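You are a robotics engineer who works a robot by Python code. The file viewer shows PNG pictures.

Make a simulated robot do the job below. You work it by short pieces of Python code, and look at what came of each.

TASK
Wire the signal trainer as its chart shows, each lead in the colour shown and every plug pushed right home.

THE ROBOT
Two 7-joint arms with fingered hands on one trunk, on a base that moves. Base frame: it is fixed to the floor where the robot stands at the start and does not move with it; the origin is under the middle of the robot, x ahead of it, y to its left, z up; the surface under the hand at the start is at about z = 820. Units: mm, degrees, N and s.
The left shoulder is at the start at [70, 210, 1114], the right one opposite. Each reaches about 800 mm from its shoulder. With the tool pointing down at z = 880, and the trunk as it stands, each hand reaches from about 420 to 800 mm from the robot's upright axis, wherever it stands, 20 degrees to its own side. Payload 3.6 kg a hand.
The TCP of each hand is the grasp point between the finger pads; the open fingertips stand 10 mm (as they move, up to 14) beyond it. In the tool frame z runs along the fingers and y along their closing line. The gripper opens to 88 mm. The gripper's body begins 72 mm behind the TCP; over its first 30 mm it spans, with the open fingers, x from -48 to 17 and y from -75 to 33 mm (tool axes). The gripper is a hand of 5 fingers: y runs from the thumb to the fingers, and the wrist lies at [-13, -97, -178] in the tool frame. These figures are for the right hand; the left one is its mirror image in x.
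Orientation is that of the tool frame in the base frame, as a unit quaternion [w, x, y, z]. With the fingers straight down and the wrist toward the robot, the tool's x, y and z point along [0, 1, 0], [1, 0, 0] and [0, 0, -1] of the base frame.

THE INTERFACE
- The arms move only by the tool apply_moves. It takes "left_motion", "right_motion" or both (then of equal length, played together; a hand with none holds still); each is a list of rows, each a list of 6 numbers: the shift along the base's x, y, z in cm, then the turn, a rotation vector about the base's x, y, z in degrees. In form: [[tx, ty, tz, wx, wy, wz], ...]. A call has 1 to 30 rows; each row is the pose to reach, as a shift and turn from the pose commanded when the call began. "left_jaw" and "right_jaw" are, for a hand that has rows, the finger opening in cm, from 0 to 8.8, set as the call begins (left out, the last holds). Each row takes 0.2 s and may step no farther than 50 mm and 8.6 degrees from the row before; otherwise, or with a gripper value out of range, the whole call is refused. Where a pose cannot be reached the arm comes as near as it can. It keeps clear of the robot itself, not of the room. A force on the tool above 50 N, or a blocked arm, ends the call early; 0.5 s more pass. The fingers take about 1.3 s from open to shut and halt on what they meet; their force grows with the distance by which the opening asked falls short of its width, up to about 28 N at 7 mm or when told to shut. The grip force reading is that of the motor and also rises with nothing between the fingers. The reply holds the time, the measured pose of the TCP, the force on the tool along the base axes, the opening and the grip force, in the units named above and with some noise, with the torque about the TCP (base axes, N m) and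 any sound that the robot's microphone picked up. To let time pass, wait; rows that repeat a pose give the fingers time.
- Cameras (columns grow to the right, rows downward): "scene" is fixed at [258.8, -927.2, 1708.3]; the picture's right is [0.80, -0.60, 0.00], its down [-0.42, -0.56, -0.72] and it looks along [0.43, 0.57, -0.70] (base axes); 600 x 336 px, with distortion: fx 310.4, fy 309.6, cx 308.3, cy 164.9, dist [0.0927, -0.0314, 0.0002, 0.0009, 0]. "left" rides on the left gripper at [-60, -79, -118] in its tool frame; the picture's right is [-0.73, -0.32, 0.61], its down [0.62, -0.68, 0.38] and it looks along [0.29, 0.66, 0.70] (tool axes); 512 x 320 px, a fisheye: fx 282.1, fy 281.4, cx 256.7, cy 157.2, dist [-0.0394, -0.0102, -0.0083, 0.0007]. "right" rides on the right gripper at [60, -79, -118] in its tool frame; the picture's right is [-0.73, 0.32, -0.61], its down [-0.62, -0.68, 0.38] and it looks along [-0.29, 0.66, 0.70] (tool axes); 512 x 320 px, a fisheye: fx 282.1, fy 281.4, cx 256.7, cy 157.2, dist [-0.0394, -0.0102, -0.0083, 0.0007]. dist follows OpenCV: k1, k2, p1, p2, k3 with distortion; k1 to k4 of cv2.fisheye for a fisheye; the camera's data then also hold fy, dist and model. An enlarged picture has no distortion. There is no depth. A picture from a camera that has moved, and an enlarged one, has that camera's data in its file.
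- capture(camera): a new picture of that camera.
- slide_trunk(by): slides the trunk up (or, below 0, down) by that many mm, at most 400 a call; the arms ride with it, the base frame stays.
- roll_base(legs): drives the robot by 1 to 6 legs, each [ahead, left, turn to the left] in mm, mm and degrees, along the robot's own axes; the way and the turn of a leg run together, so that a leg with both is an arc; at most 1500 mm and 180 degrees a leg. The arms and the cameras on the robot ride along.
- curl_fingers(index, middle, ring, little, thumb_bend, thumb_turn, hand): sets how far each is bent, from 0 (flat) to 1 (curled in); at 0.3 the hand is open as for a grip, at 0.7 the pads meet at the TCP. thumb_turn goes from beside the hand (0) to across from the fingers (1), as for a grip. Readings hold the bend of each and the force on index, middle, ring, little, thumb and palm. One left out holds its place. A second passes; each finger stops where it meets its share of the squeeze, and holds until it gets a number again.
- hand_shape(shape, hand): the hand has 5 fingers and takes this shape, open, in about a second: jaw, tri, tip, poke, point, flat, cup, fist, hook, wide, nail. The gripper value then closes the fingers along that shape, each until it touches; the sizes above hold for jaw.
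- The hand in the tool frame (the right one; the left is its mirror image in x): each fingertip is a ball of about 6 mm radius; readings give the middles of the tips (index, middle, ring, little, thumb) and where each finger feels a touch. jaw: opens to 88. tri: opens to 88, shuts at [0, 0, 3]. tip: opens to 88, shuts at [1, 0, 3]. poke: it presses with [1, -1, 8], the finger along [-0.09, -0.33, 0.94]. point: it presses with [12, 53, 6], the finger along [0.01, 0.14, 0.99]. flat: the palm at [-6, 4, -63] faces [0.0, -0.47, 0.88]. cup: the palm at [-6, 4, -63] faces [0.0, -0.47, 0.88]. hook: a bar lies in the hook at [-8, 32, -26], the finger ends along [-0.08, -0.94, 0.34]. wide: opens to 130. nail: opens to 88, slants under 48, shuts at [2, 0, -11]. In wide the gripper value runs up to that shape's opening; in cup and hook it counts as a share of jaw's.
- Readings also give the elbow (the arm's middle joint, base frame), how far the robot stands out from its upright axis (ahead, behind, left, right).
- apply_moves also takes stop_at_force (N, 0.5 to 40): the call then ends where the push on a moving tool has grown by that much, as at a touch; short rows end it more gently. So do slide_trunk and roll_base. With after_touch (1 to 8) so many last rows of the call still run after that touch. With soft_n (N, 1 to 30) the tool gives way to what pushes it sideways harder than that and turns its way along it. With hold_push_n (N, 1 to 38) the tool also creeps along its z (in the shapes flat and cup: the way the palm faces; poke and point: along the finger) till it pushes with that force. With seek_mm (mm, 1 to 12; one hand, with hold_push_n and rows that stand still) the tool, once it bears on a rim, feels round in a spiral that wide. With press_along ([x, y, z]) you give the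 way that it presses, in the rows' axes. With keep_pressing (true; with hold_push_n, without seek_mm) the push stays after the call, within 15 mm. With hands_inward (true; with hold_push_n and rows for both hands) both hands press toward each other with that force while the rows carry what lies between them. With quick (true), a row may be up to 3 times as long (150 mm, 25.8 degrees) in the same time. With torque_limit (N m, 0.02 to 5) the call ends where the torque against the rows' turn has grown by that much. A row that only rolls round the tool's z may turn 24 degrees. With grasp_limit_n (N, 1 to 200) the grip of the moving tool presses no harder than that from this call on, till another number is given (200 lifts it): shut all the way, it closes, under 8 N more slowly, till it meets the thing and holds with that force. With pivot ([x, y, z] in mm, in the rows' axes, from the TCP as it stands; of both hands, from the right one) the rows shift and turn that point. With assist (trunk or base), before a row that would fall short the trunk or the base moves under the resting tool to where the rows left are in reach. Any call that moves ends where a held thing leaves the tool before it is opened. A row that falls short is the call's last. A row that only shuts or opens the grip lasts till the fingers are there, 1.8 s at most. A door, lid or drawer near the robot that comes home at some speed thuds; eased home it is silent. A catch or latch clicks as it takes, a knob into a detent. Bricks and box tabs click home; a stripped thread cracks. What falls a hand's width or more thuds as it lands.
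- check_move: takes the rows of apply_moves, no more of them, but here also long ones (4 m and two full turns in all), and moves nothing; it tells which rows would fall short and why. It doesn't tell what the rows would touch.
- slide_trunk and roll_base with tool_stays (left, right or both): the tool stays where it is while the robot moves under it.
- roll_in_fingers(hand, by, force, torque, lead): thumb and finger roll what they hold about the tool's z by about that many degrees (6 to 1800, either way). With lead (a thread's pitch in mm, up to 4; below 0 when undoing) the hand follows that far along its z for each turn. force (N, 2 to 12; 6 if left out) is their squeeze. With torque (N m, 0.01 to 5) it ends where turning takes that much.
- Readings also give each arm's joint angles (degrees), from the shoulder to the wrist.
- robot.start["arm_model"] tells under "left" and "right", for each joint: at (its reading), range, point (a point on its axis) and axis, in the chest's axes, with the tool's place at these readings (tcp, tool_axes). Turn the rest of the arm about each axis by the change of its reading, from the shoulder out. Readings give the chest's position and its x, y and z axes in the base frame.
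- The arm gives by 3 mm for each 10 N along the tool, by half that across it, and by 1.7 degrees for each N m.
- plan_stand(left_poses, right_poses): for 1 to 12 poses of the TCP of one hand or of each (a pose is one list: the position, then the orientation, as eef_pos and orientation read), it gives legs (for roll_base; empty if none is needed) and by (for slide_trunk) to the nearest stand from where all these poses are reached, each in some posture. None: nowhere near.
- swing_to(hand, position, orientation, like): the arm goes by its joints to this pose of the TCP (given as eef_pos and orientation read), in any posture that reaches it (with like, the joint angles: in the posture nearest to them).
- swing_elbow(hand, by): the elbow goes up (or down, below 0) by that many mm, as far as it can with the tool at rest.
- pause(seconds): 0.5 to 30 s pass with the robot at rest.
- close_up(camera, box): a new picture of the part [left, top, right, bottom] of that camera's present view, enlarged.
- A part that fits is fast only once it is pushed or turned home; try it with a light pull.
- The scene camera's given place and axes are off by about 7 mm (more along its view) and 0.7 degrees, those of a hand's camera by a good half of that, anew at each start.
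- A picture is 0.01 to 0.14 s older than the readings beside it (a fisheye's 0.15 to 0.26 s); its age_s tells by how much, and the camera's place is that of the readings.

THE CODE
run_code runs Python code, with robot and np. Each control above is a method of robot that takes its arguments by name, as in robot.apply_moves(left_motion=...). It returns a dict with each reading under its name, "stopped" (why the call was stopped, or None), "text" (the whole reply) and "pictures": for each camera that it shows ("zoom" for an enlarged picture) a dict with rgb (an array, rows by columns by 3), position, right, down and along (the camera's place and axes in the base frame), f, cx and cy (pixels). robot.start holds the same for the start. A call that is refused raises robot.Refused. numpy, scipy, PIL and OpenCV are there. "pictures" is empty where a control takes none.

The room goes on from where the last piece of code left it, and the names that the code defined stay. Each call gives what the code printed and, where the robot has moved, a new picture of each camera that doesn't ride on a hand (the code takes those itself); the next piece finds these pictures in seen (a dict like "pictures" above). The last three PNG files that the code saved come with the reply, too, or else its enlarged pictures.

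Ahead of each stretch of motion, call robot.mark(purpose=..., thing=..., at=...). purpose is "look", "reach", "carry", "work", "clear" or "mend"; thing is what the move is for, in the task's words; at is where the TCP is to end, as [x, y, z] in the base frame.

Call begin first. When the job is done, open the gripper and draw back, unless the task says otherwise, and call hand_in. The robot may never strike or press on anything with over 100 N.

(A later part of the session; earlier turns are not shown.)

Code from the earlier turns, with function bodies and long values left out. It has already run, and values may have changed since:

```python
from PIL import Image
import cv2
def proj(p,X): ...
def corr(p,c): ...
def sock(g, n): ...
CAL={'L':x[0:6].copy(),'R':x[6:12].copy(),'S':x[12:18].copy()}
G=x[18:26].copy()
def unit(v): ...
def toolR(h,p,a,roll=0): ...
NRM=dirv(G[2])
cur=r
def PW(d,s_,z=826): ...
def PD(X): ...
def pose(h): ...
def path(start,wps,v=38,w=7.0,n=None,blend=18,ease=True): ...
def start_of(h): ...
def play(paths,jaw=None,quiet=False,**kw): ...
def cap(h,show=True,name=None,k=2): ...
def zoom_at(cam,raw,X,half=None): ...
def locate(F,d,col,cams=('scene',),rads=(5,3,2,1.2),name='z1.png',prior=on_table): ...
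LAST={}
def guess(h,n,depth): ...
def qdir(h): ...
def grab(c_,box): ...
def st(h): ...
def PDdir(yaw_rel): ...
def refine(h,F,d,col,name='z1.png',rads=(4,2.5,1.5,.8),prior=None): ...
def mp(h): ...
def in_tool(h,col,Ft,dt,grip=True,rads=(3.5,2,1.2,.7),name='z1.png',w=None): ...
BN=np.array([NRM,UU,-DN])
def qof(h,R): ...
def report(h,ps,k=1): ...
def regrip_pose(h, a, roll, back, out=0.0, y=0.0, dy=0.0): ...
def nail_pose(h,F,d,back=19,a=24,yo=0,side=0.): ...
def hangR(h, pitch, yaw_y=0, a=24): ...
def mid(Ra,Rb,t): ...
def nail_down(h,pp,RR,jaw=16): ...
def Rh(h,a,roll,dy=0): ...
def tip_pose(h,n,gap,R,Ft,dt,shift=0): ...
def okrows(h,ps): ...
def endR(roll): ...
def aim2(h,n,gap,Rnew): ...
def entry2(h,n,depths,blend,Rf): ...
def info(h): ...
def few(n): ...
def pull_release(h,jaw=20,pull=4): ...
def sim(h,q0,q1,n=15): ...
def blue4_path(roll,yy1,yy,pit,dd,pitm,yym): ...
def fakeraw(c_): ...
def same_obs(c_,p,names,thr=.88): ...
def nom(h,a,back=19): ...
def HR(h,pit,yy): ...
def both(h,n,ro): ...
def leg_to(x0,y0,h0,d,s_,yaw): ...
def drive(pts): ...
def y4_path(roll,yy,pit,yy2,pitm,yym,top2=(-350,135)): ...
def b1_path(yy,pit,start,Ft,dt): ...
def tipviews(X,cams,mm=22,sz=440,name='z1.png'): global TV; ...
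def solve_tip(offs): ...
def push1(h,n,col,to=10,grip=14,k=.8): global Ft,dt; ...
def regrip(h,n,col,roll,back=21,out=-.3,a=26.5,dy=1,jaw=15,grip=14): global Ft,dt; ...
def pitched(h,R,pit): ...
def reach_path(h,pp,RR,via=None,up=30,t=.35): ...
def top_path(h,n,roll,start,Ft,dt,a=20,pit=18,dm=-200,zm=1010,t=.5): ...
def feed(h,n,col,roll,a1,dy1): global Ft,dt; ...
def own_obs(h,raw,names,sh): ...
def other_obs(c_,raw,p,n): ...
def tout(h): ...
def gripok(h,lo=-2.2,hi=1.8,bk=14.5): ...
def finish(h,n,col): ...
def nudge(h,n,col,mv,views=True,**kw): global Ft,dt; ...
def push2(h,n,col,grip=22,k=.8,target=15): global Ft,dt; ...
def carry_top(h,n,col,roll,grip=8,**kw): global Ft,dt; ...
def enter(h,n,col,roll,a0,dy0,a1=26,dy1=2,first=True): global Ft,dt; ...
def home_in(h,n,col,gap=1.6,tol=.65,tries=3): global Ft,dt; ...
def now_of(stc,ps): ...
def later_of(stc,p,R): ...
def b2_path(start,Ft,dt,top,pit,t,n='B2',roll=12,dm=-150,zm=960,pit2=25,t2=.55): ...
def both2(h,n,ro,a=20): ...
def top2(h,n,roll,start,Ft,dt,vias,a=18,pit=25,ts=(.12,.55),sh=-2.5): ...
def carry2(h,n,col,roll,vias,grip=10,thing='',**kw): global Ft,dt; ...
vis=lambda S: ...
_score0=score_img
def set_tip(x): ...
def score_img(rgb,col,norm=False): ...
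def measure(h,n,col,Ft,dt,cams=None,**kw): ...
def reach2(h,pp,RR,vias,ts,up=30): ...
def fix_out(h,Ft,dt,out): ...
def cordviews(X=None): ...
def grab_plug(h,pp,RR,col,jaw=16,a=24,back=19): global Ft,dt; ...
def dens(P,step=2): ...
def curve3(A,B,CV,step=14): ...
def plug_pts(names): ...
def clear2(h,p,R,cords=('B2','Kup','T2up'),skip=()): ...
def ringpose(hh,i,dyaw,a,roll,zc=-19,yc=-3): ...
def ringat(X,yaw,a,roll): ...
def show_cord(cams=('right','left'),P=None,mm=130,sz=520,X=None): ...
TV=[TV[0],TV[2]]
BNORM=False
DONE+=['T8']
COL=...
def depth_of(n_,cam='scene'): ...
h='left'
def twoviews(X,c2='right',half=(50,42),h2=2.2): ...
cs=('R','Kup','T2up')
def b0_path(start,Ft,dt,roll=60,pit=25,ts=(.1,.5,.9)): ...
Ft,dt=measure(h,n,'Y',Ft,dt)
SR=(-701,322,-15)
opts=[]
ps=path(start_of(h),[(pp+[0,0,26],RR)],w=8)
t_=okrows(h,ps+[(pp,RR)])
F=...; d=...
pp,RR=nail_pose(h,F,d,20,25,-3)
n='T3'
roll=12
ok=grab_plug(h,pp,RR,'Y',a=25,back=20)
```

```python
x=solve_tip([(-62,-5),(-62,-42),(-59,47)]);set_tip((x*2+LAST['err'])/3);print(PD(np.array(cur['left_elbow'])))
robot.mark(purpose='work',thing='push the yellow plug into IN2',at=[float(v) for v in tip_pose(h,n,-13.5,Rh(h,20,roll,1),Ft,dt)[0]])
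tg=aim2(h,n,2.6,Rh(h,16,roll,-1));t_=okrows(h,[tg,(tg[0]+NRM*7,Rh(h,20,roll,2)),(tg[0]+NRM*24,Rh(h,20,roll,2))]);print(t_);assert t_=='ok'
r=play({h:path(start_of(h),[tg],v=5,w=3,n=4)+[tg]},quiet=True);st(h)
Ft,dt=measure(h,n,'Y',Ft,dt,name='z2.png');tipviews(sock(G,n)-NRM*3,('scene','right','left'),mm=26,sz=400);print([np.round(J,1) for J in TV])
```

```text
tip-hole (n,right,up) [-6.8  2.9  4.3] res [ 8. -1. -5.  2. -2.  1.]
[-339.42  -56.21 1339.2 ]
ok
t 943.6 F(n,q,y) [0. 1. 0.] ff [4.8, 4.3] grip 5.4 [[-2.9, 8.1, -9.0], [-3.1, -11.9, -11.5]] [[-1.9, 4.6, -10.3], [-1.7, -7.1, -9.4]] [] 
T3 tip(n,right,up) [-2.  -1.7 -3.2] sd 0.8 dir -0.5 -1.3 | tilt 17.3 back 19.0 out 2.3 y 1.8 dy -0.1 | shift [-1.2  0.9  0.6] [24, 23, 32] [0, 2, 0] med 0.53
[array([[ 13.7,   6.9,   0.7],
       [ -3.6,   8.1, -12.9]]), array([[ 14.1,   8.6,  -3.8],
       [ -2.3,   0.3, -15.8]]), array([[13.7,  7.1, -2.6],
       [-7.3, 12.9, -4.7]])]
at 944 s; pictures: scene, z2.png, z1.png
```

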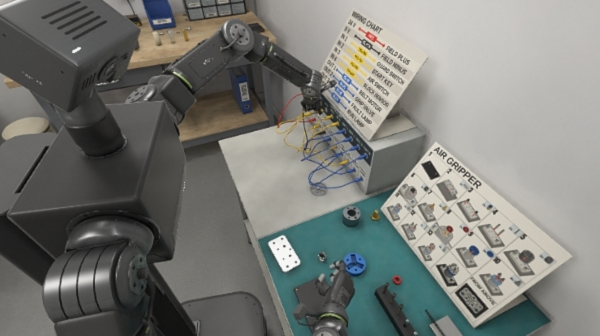

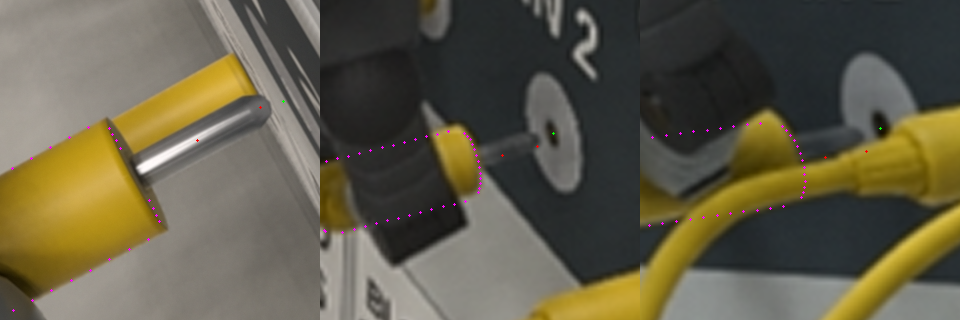

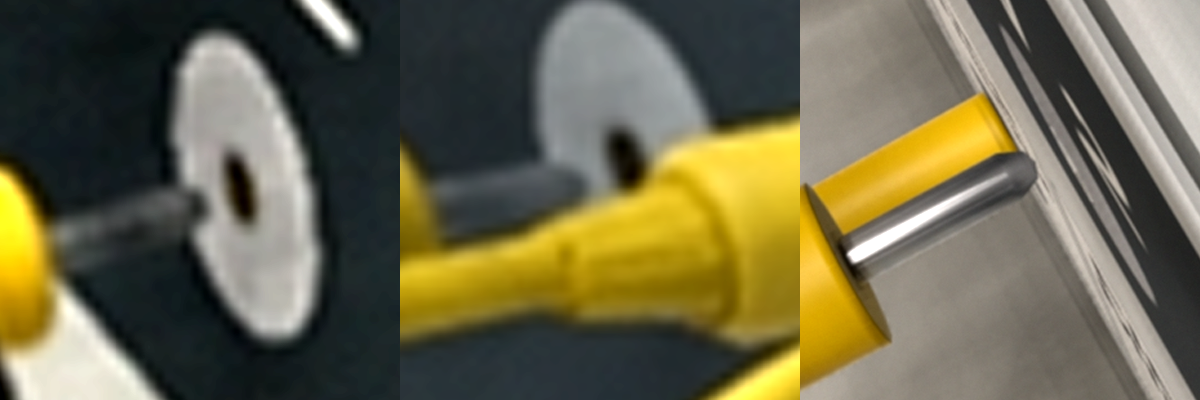

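```python
x=solve_tip([(-34,14),(-38,23),(-46,4)]);CAMS=('left','scene')
Ft,dt=measure(h,n,'Y',*nom(h,13,19),name=None,rads=(3,2,1.3,.9));set_tip(x)
r=play({h:entry2(h,n,[-2,-1,.2,1.4,2.6,3.6,4.4],[0,0,0,0,.35,.75,1.0],Rh(h,19,roll,2))},stop_at_force=2.5,quiet=True);st(h)
Ft,dt=guess(h,n,3.2);Ft,dt=measure(h,n,'Y',Ft,dt);gripok(h)
```

```text
tip-hole (n,right,up) [-2.3 -1.3 -1.1] res [-7. -2. -1. -0.  8.  1.]
T3 tip(n,right,up) [-2.1 -2.  -3.9] sd 0.8 dir -1.3 -2.9 | tilt 18.6 back 19.3 out 2.1 y 1.5 dy 1.1 | shift [-1.5  0.9  0.4] [25, 24] [0, 2] med 0.50
t 945.5 F(n,q,y) [-0.9  0.6  0.9] ff [4.8, 4.2] grip 5.4 [[-2.9, 8.1, -9.0], [-3.1, -11.9, -11.5]] [[-2.1, 4.3, -9.8], [-1.1, -7.5, -9.2]] [] 
T3 tip(n,right,up) [2.1 0.  1.3] sd 0.8 dir 2.5 7.2 | tilt 12.2 back 18.8 out 1.6 y 1.1 dy -2.1 | shift [-2.2 -0.   0.9] [24, 25] [1, 2] med 0.48
out by touch 1.3, blended 1.4
at 945 s; pictures: scene, z1.png
```

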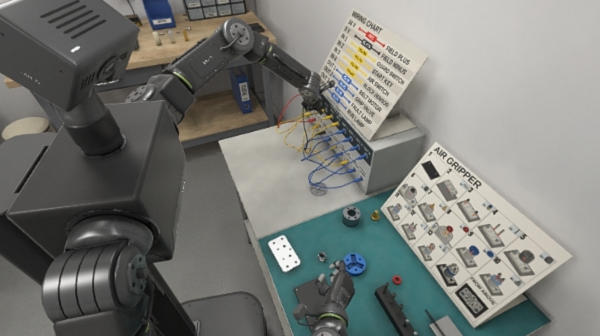

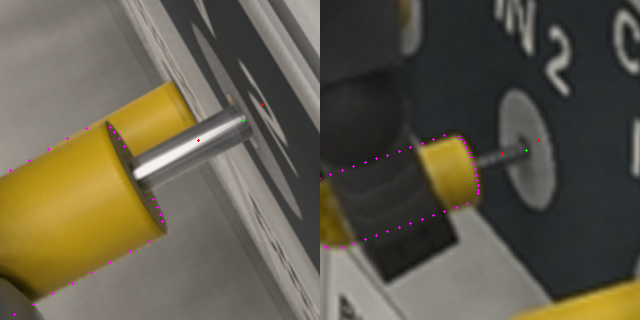

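```python
YNORM=True
def score_img(rgb,col,norm=False):
    if col=='B' and BNORM: return np.clip(_score0(rgb,col,True),0,38)*2.5
    if col=='Y' and YNORM and rgb.shape[0]==512: return np.clip(_score0(rgb,col,True),14,40)*3.5
    return _score0(rgb,col,norm)
Ft,dt=measure(h,n,'Y',Ft,dt,inhole=True,rads=(2,1.3,.9));gripok(h)
in_tool(h,'Y',Ft,dt,rads=(1.5,1.2,.7),name='z2.png')
```

```text
T3 tip(n,right,up) [ 2.5 -0.1  0.2] sd 0.2 dir 2.6 6.2 | tilt 13.2 back 19.2 out 0.3 y 0.4 dy -2.0 | shift [-2.  -0.6 -1.1] [21, 24] [1, 2] med 0.25
out by touch 1.3, blended 0.9 
hand cam: tilt 10.6 back 19.1 out 0.7 y 0.7 dy -3.6 {'n': [25], 'inl': 21, 'med': 1.14}
at 945 s; pictures: z1.png, z2.png
```

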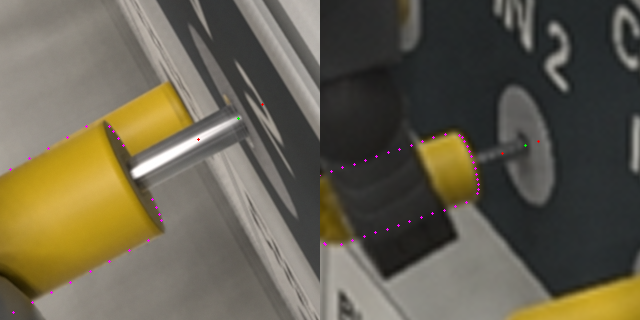

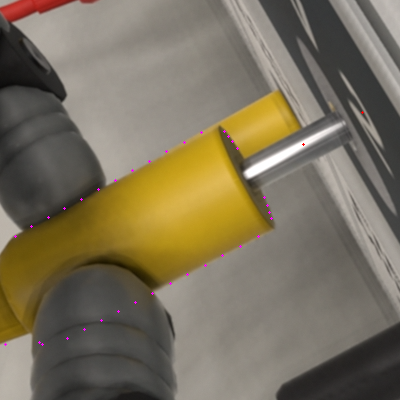

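```python
r=play({h:entry2(h,n,[3.0,3.6,4.2,4.6,4.7],[.35,.7,.95,1.0,1.0],pose(h)[1])},quiet=True);st(h)
Ft,dt=guess(h,n,3.5);Ft,dt=measure(h,n,'Y',Ft,dt,inhole=True,name='z2.png')
if gripok(h) and np.hypot(*(BN@LAST['d'])[1:])<.075:
    LAST['d']=unit(LAST['d']+qdir(h)*.012);push1(h,n,'Y',10.5,14,.9);gripok(h);info(h)
```

```text
t 946.7 F(n,q,y) [-3.3 -0.1  0.6] ff [9.7, 8.8] grip 11.9 [[-2.9, 8.1, -9.0], [-1.6, -10.7, -11.8]] [[-0.8, 4.3, -8.1], [-1.1, -5.7, -8.6]] [] 
T3 tip(n,right,up) [ 3.4 -0.   0. ] sd 0.2 dir 2.5 -1.0 | tilt 20.3 back 18.4 out 0.5 y 1.3 dy -0.4 | shift [-1.5  1.4 -2.4] [19, 24] [1, 2] med 0.21
out by touch 2.6, blended 1.9 CHECK GRIP
at 947 s; pictures: scene, z2.png
```

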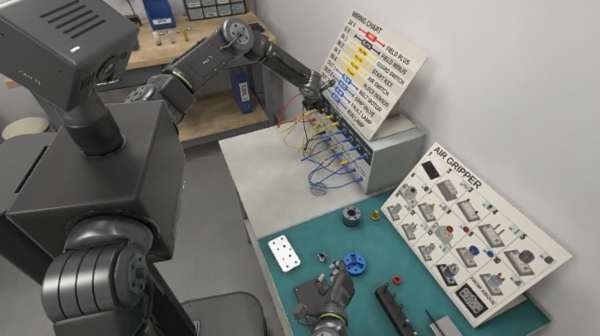

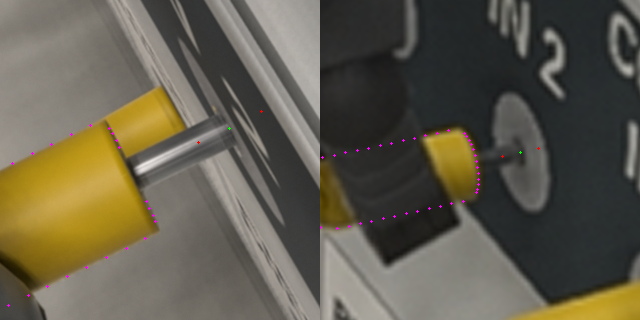

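```python
YNORM=False
LAST['d']=unit(LAST['d']+qdir(h)*.02);push1(h,n,'Y',9.5,12,.8);gripok(h);info(h)
```

```text
t 948.4 F(n,q,y) [-5.1 -0.1  1.7] ff [11.1, 9.5] grip 11.5 [[-2.8, 7.8, -11.0], [-2.0, -10.2, -11.6]] [[-2.5, 4.9, -8.0], [-0.3, -6.0, -9.6]] [] 
T3 tip(n,right,up) [ 7.3 -0.1 -0.1] sd 0.3 dir -0.9 -0.5 | tilt 19.1 back 17.8 out 0.6 y 1.3 dy 2.9 | shift [-1.7  1.5  0.2] [21, 24] [0, 2] med 0.54
out by touch 2.1, blended 1.6 
hand tilt/dy [18.8  1.8] cam 6 q [-66.2, 129.3, 18.7, 71.5, 88.3, -45.3, 135.7]
at 948 s; pictures: scene, z1.png
```

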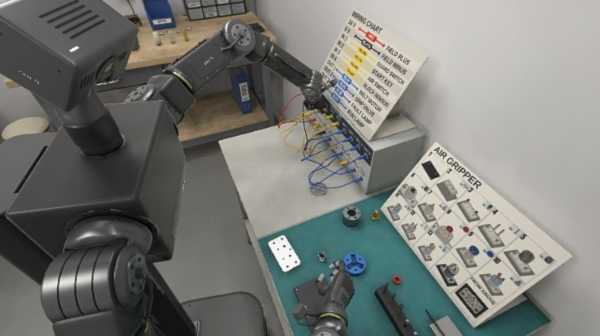

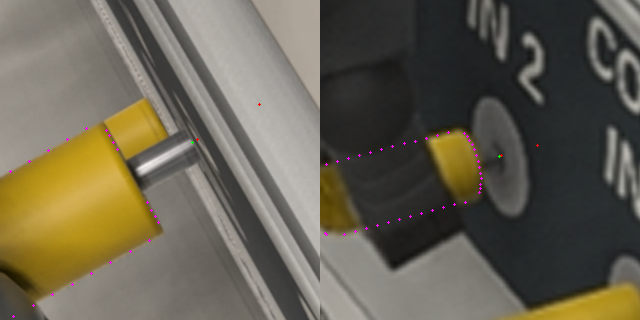

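```python
LAST['d']=unit(LAST['d']+qdir(h)*.03)
push2(h,n,'Y',grip=21)
```

```text
t 950.2 F(n,q,y) [-14.3  -0.2  -0.6] ff [19.0, 21.7] grip 21.1 [[-2.6, 8.2, -9.8], [-0.5, -9.4, -11.5]] [[-1.2, 5.6, -7.5], [0.0, -6.0, -8.6]] ['heard: snap'] 
T3 tip(n,right,up) [14.4 -0.1  0.1] sd 0.7 dir -0.5 0.4 | tilt 18.3 back 16.1 out 2.1 y 2.4 dy 2.1 | shift [-1.8  1.6  1.1] [12, 13] [0, 2] med 0.27
hand tilt/dy [18.8  1.7] cam -3 q [-66.1, 140.6, 2.6, 67.4, 109.0, -34.7, 129.9]
at 950 s; pictures: scene, z1.png
```

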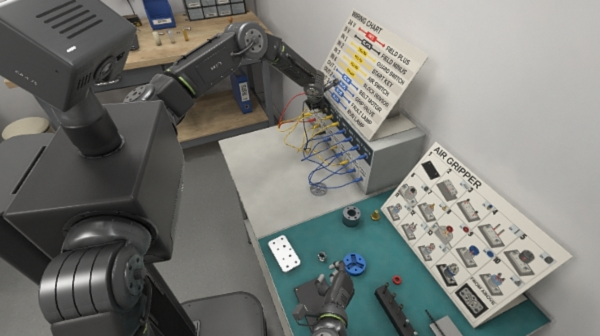

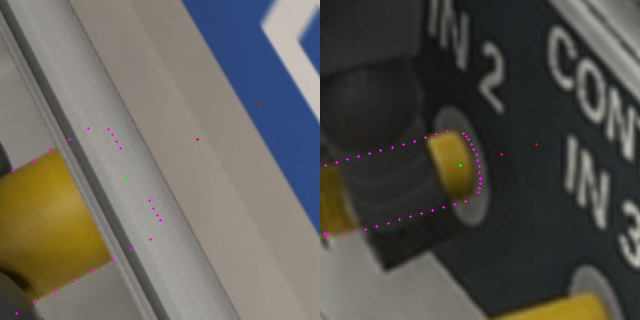

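```python
pull_release(h,16,4);DONE.append('T3');CAMS=None
p0,R0=start_of(h);q0=qof(h,R0);sel=None
for yw,aa,ro,X in ((-75,15,-20,(-340,-80,1030)),(-70,20,0,(-340,-80,1040)),(-45,24,5,(-320,-90,1040)),(0,24,20,(-300,-90,1060))):
    Rf=toolR(h,PDdir(yw),aa,ro)
    ps=path((p0,R0),[(p0-q0*32-NRM*12,R0),(PW(-170,-78,1045),mid(R0,Rf,.25)),(PW(*X),Rf)],w=8,blend=20);t_=okrows(h,ps);print(yw,len(ps),t_,np.min([clear2(h,*p,cords=cs,skip=('T3',)) for p in ps],0))
    if t_=='ok' and sel is None: sel=ps
if sel:
    robot.mark(purpose='clear',thing='signal trainer',at=[float(v) for v in sel[-1][0]])
    r=play({h:sel[:4]},quiet=True) if False else play({h:sel+[sel[-1]]})
    cap('left');cap('right')
```

```text
pull 3.6 N [19.5, 22.1]
-75 14 ok [178  18  11 111  46  18]
-70 13 ok [178  18  11 111  46  18]
-45 11 ok [177  18  11 111  45  17]
0 10 ok [177  18  11 111  46  17]
t 956.6 stopped=None
 left pos [591.4, -46.0, 1029.5] F [0.3, -0.5, 0.6] M [-0.01, -0.02, 0.02] w 17.6 grip 0.0 q [60.8, 136.1, -114.6, 136.3, -56.8, -21.3, 155.4]
 >left joints allow a turn about the tool's z of: [10.0, -20.0]
at 957 s; pictures: scene, left.png, right.png
```

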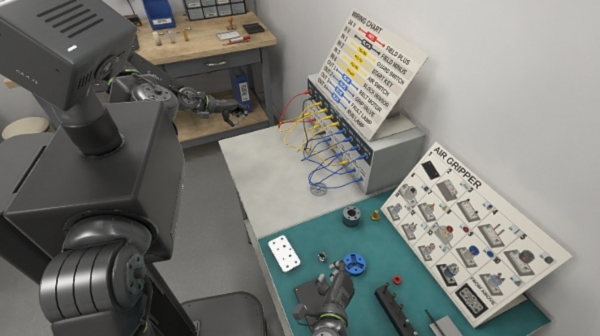

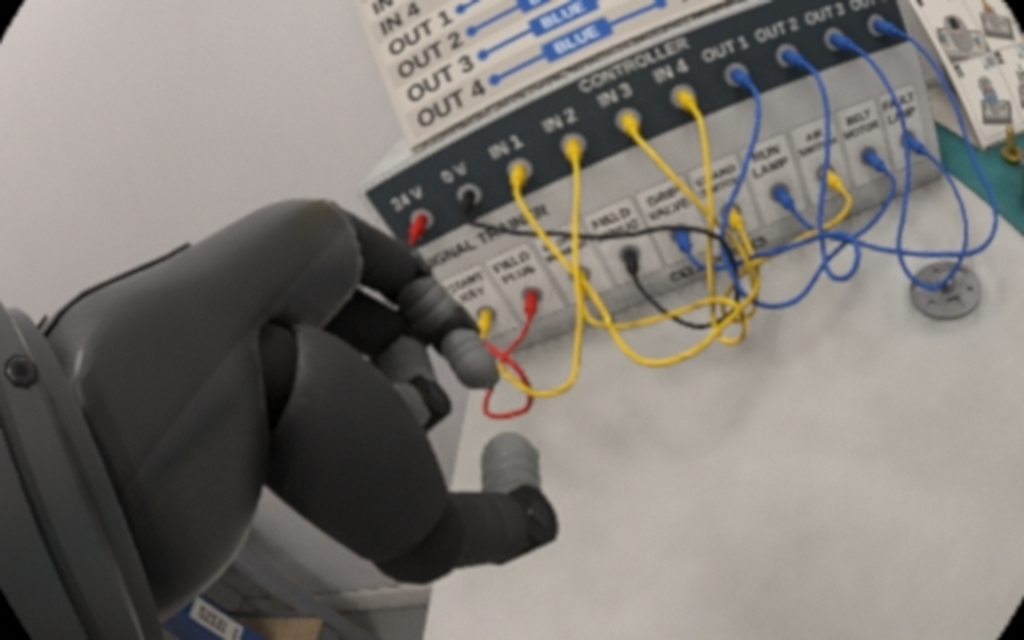

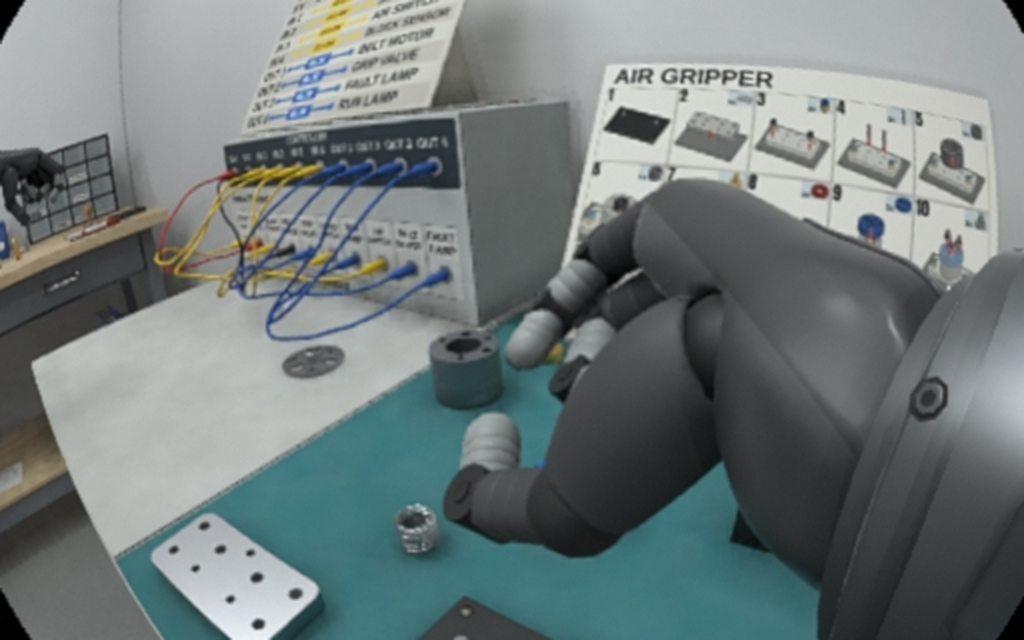

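```python
KTH=95
for n_ in sorted(DONE): 
    x,i_,m=depth_of(n_);print(n_,COL[n_],'%.1f'%x[0],i_,m,end=' | ')
rows=[]
for row in 'TB':
    ims=[]
    for i in range(10):
        X=sock(G,row+str(i))-NRM*7;p=zoom_at('scene',fakeraw('scene'),X);q=corr(p,CAL['S']);sz=260;k=sz/(36*q['f']/((X-q['position'])@q['along']));c0=proj(q,X)[0]
        im=cv2.warpAffine(p['rgb'],np.array([[k,0,sz/2-k*c0[0]],[0,k,sz/2-k*c0[1]]]),(sz,sz),flags=cv2.INTER_CUBIC);cv2.putText(im,row+str(i),(4,18),0,.6,(0,255,0),2);ims.append(im)
    rows+= [np.hstack(ims[:5]),np.hstack(ims[5:])]
Image.fromarray(np.vstack(rows)).save('z1.png')
p=grab('scene',[312,5,432,140]);Image.fromarray(p['rgb']).resize((960,1080),Image.LANCZOS).save('z2.png')
p=grab('left',[205,0,505,215]);Image.fromarray(p['rgb']).resize((1350,968),Image.LANCZOS).save('z3.png')
```

```text
B0 Y -0.2 34 0.69 | B1 R -0.9 47 0.56 | B2 Y -0.4 43 0.54 | B3 K 0.3 47 0.41 | B4 B -0.2 47 0.43 | B5 Y -0.3 32 0.53 | B6 B -0.5 41 0.61 | B7 Y -0.2 47 0.53 | B8 B -0.6 47 0.44 | B9 B -0.5 47 0.55 | T0 R -0.3 47 0.52 | T1 K 0.1 38 0.36 | T2 Y -0.6 47 0.51 | T3 Y -0.6 47 0.63 | T4 Y -0.5 47 0.63 | T5 Y -0.8 47 0.69 | T6 B -0.6 47 0.59 | T7 B -0.7 47 0.53 | T8 B -0.7 47 0.53 | T9 B -0.3 47 0.59 |
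at 957 s; pictures: z1.png, z2.png, z3.png
```

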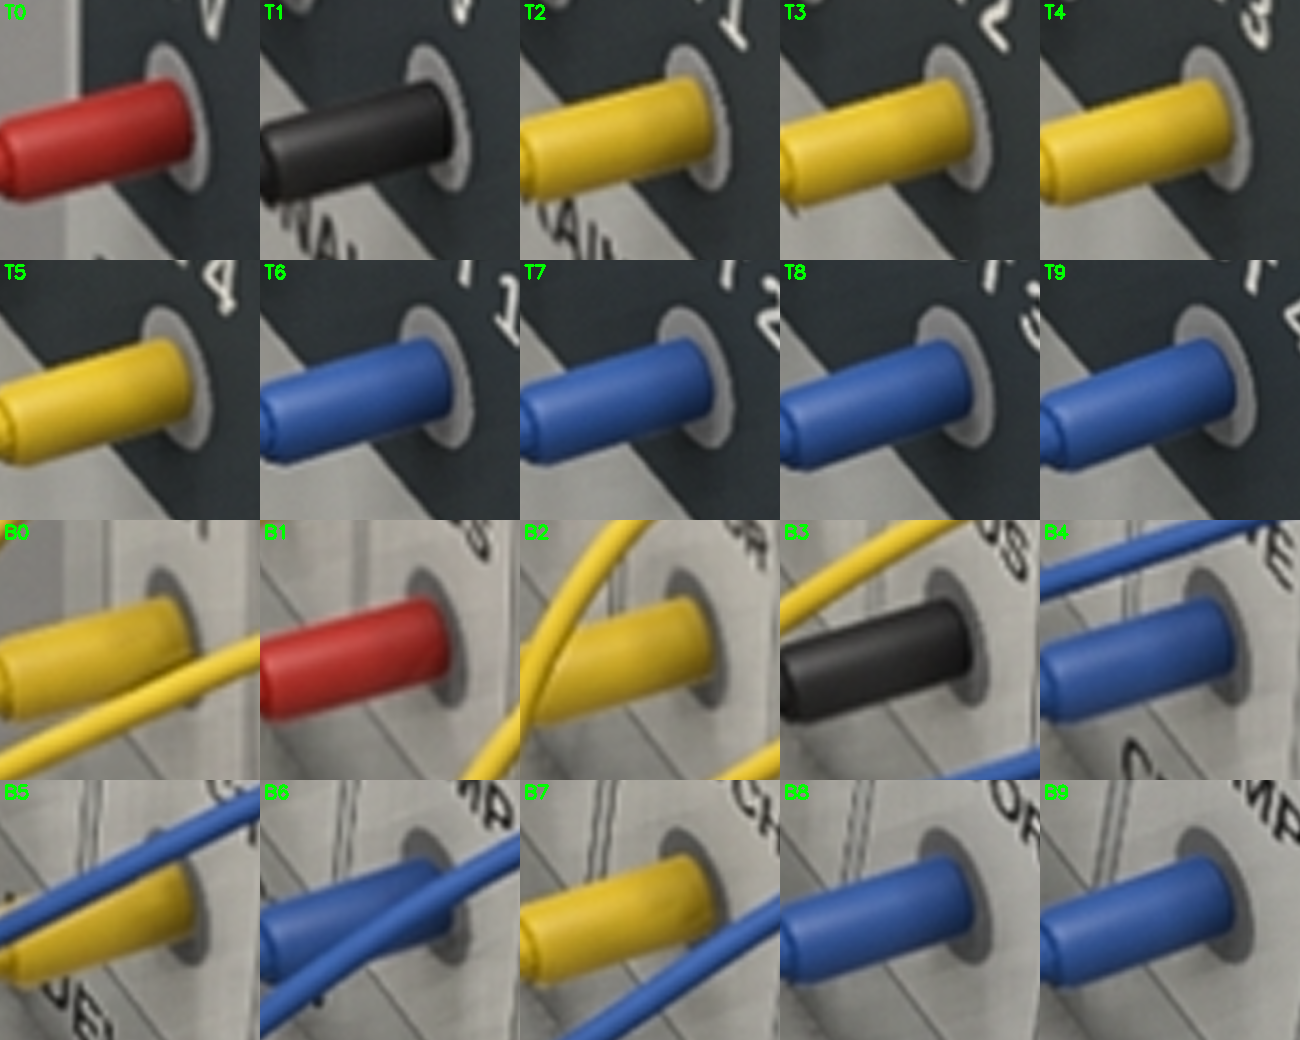

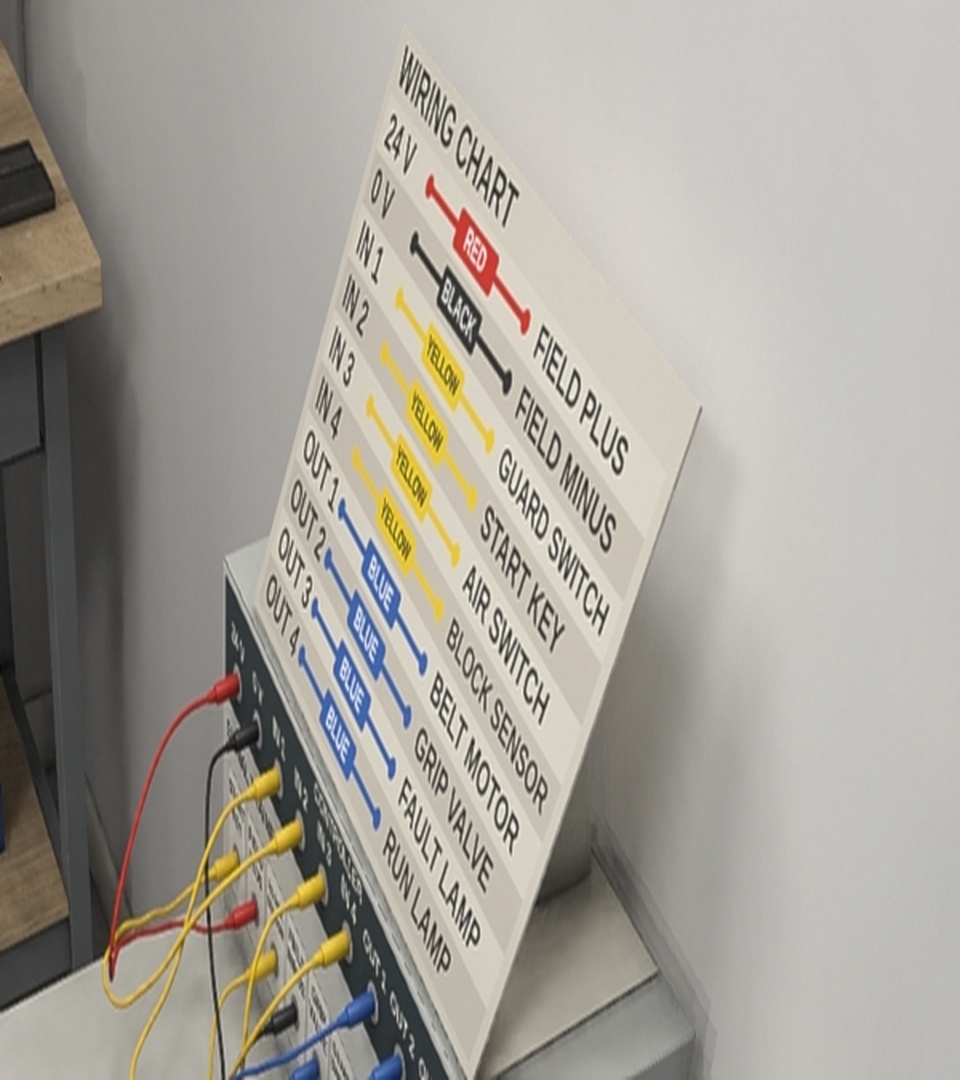

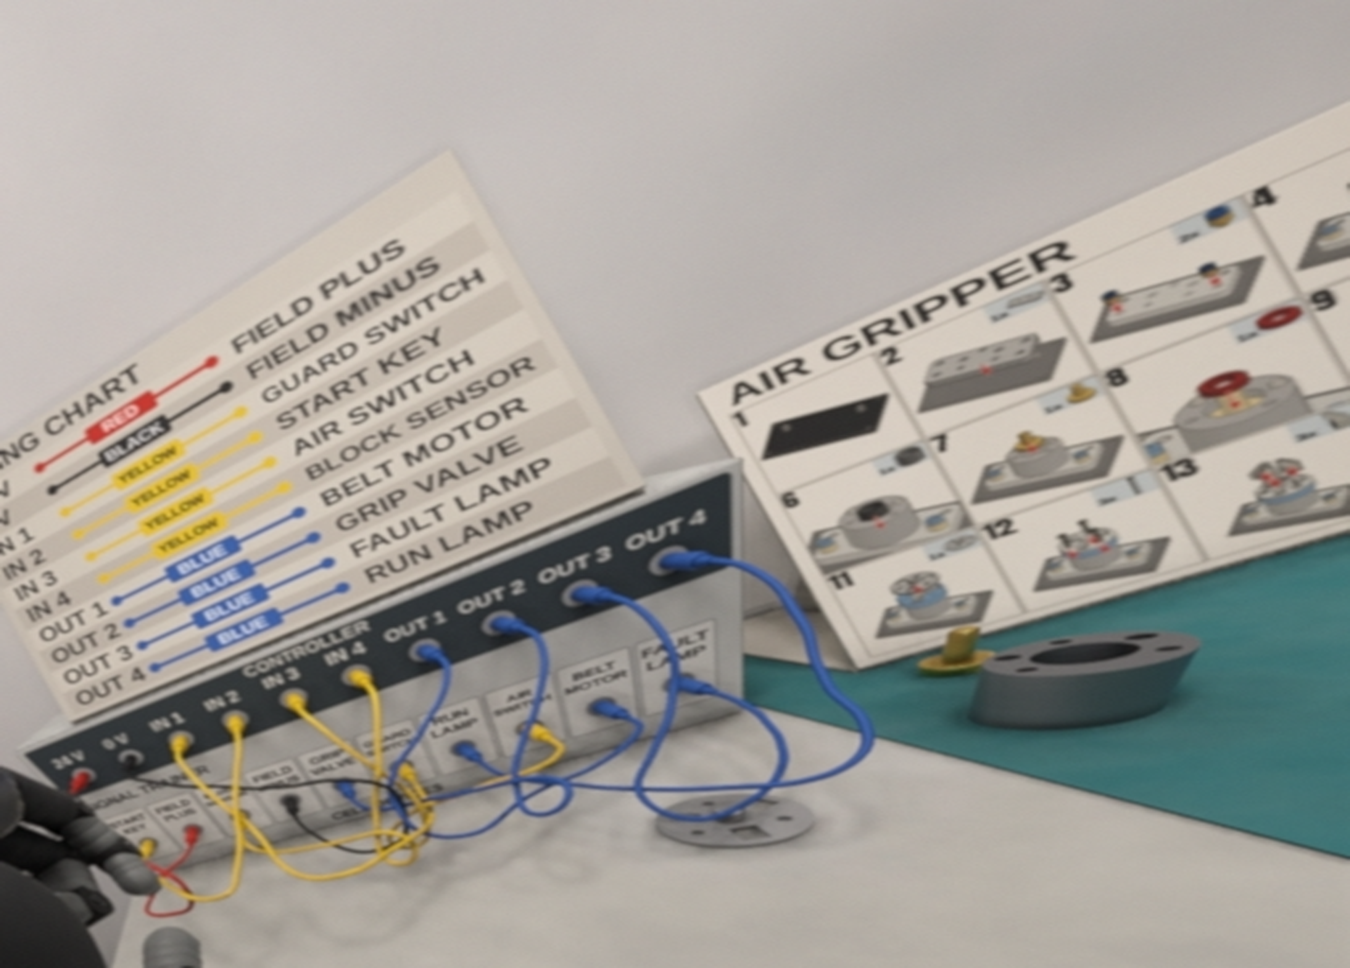

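```python
a=robot.start['pictures']['scene']['rgb'];b=robot.capture(camera='scene')['pictures']['scene']['rgb']
box=(200,90,560,336);ims=[Image.fromarray(x).crop(box).resize((900,615),Image.LANCZOS) for x in (a,b)]
Image.fromarray(np.vstack([np.array(i) for i in ims])).save('z1.png')
print(cur['left_width'],cur['right_width'],cur['left_contact_force'],cur['right_contact_force'],PD(pose('left')[0]),PD(pose('right')[0]))
```

```text
17.6 18.1 [0.3, -0.5, 0.6] [-0.4, -0.4, -0.4] [-340.52  -79.83 1029.5 ] [-304.73  534.2   978.4 ]
at 957 s; pictures: z1.png
```

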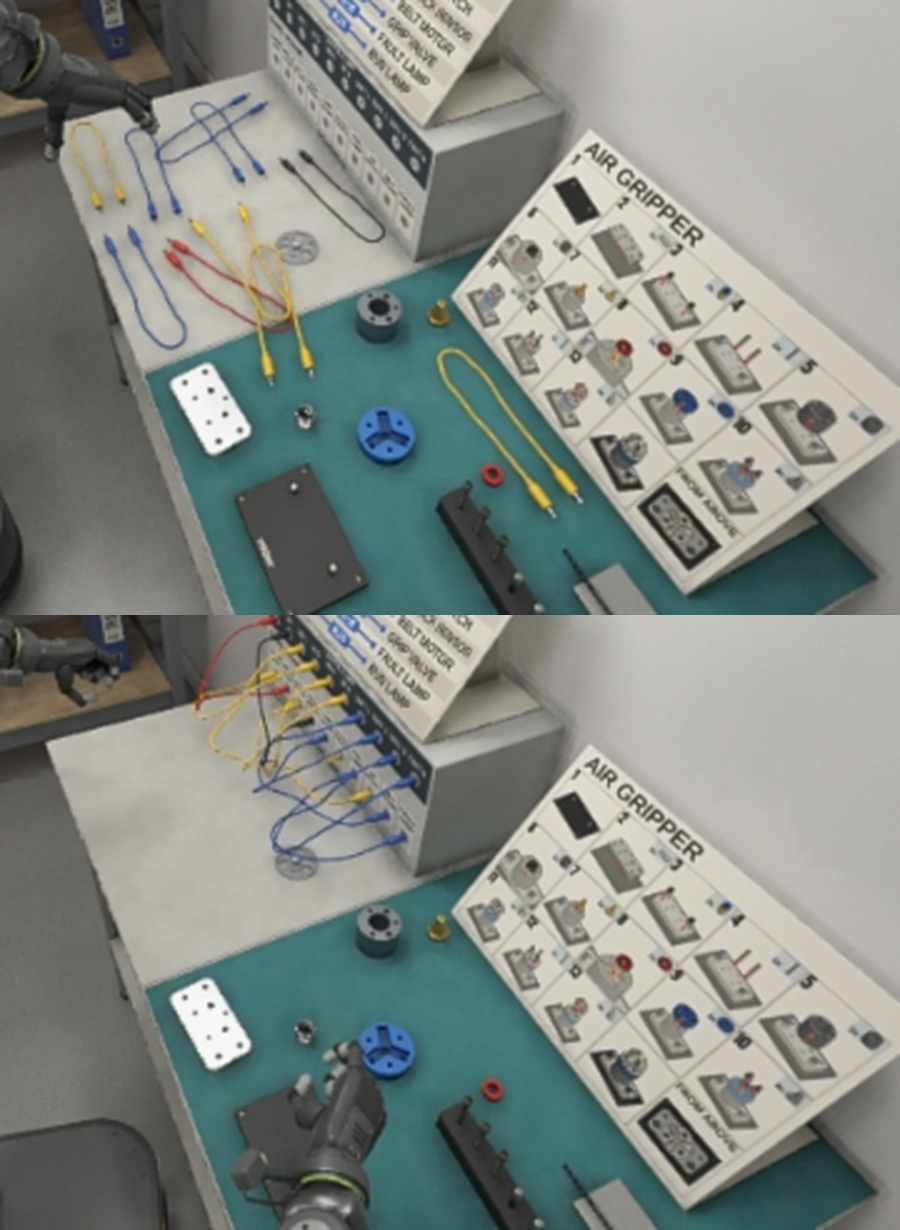

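Request:
hand_in()

```text
Handed in.
```

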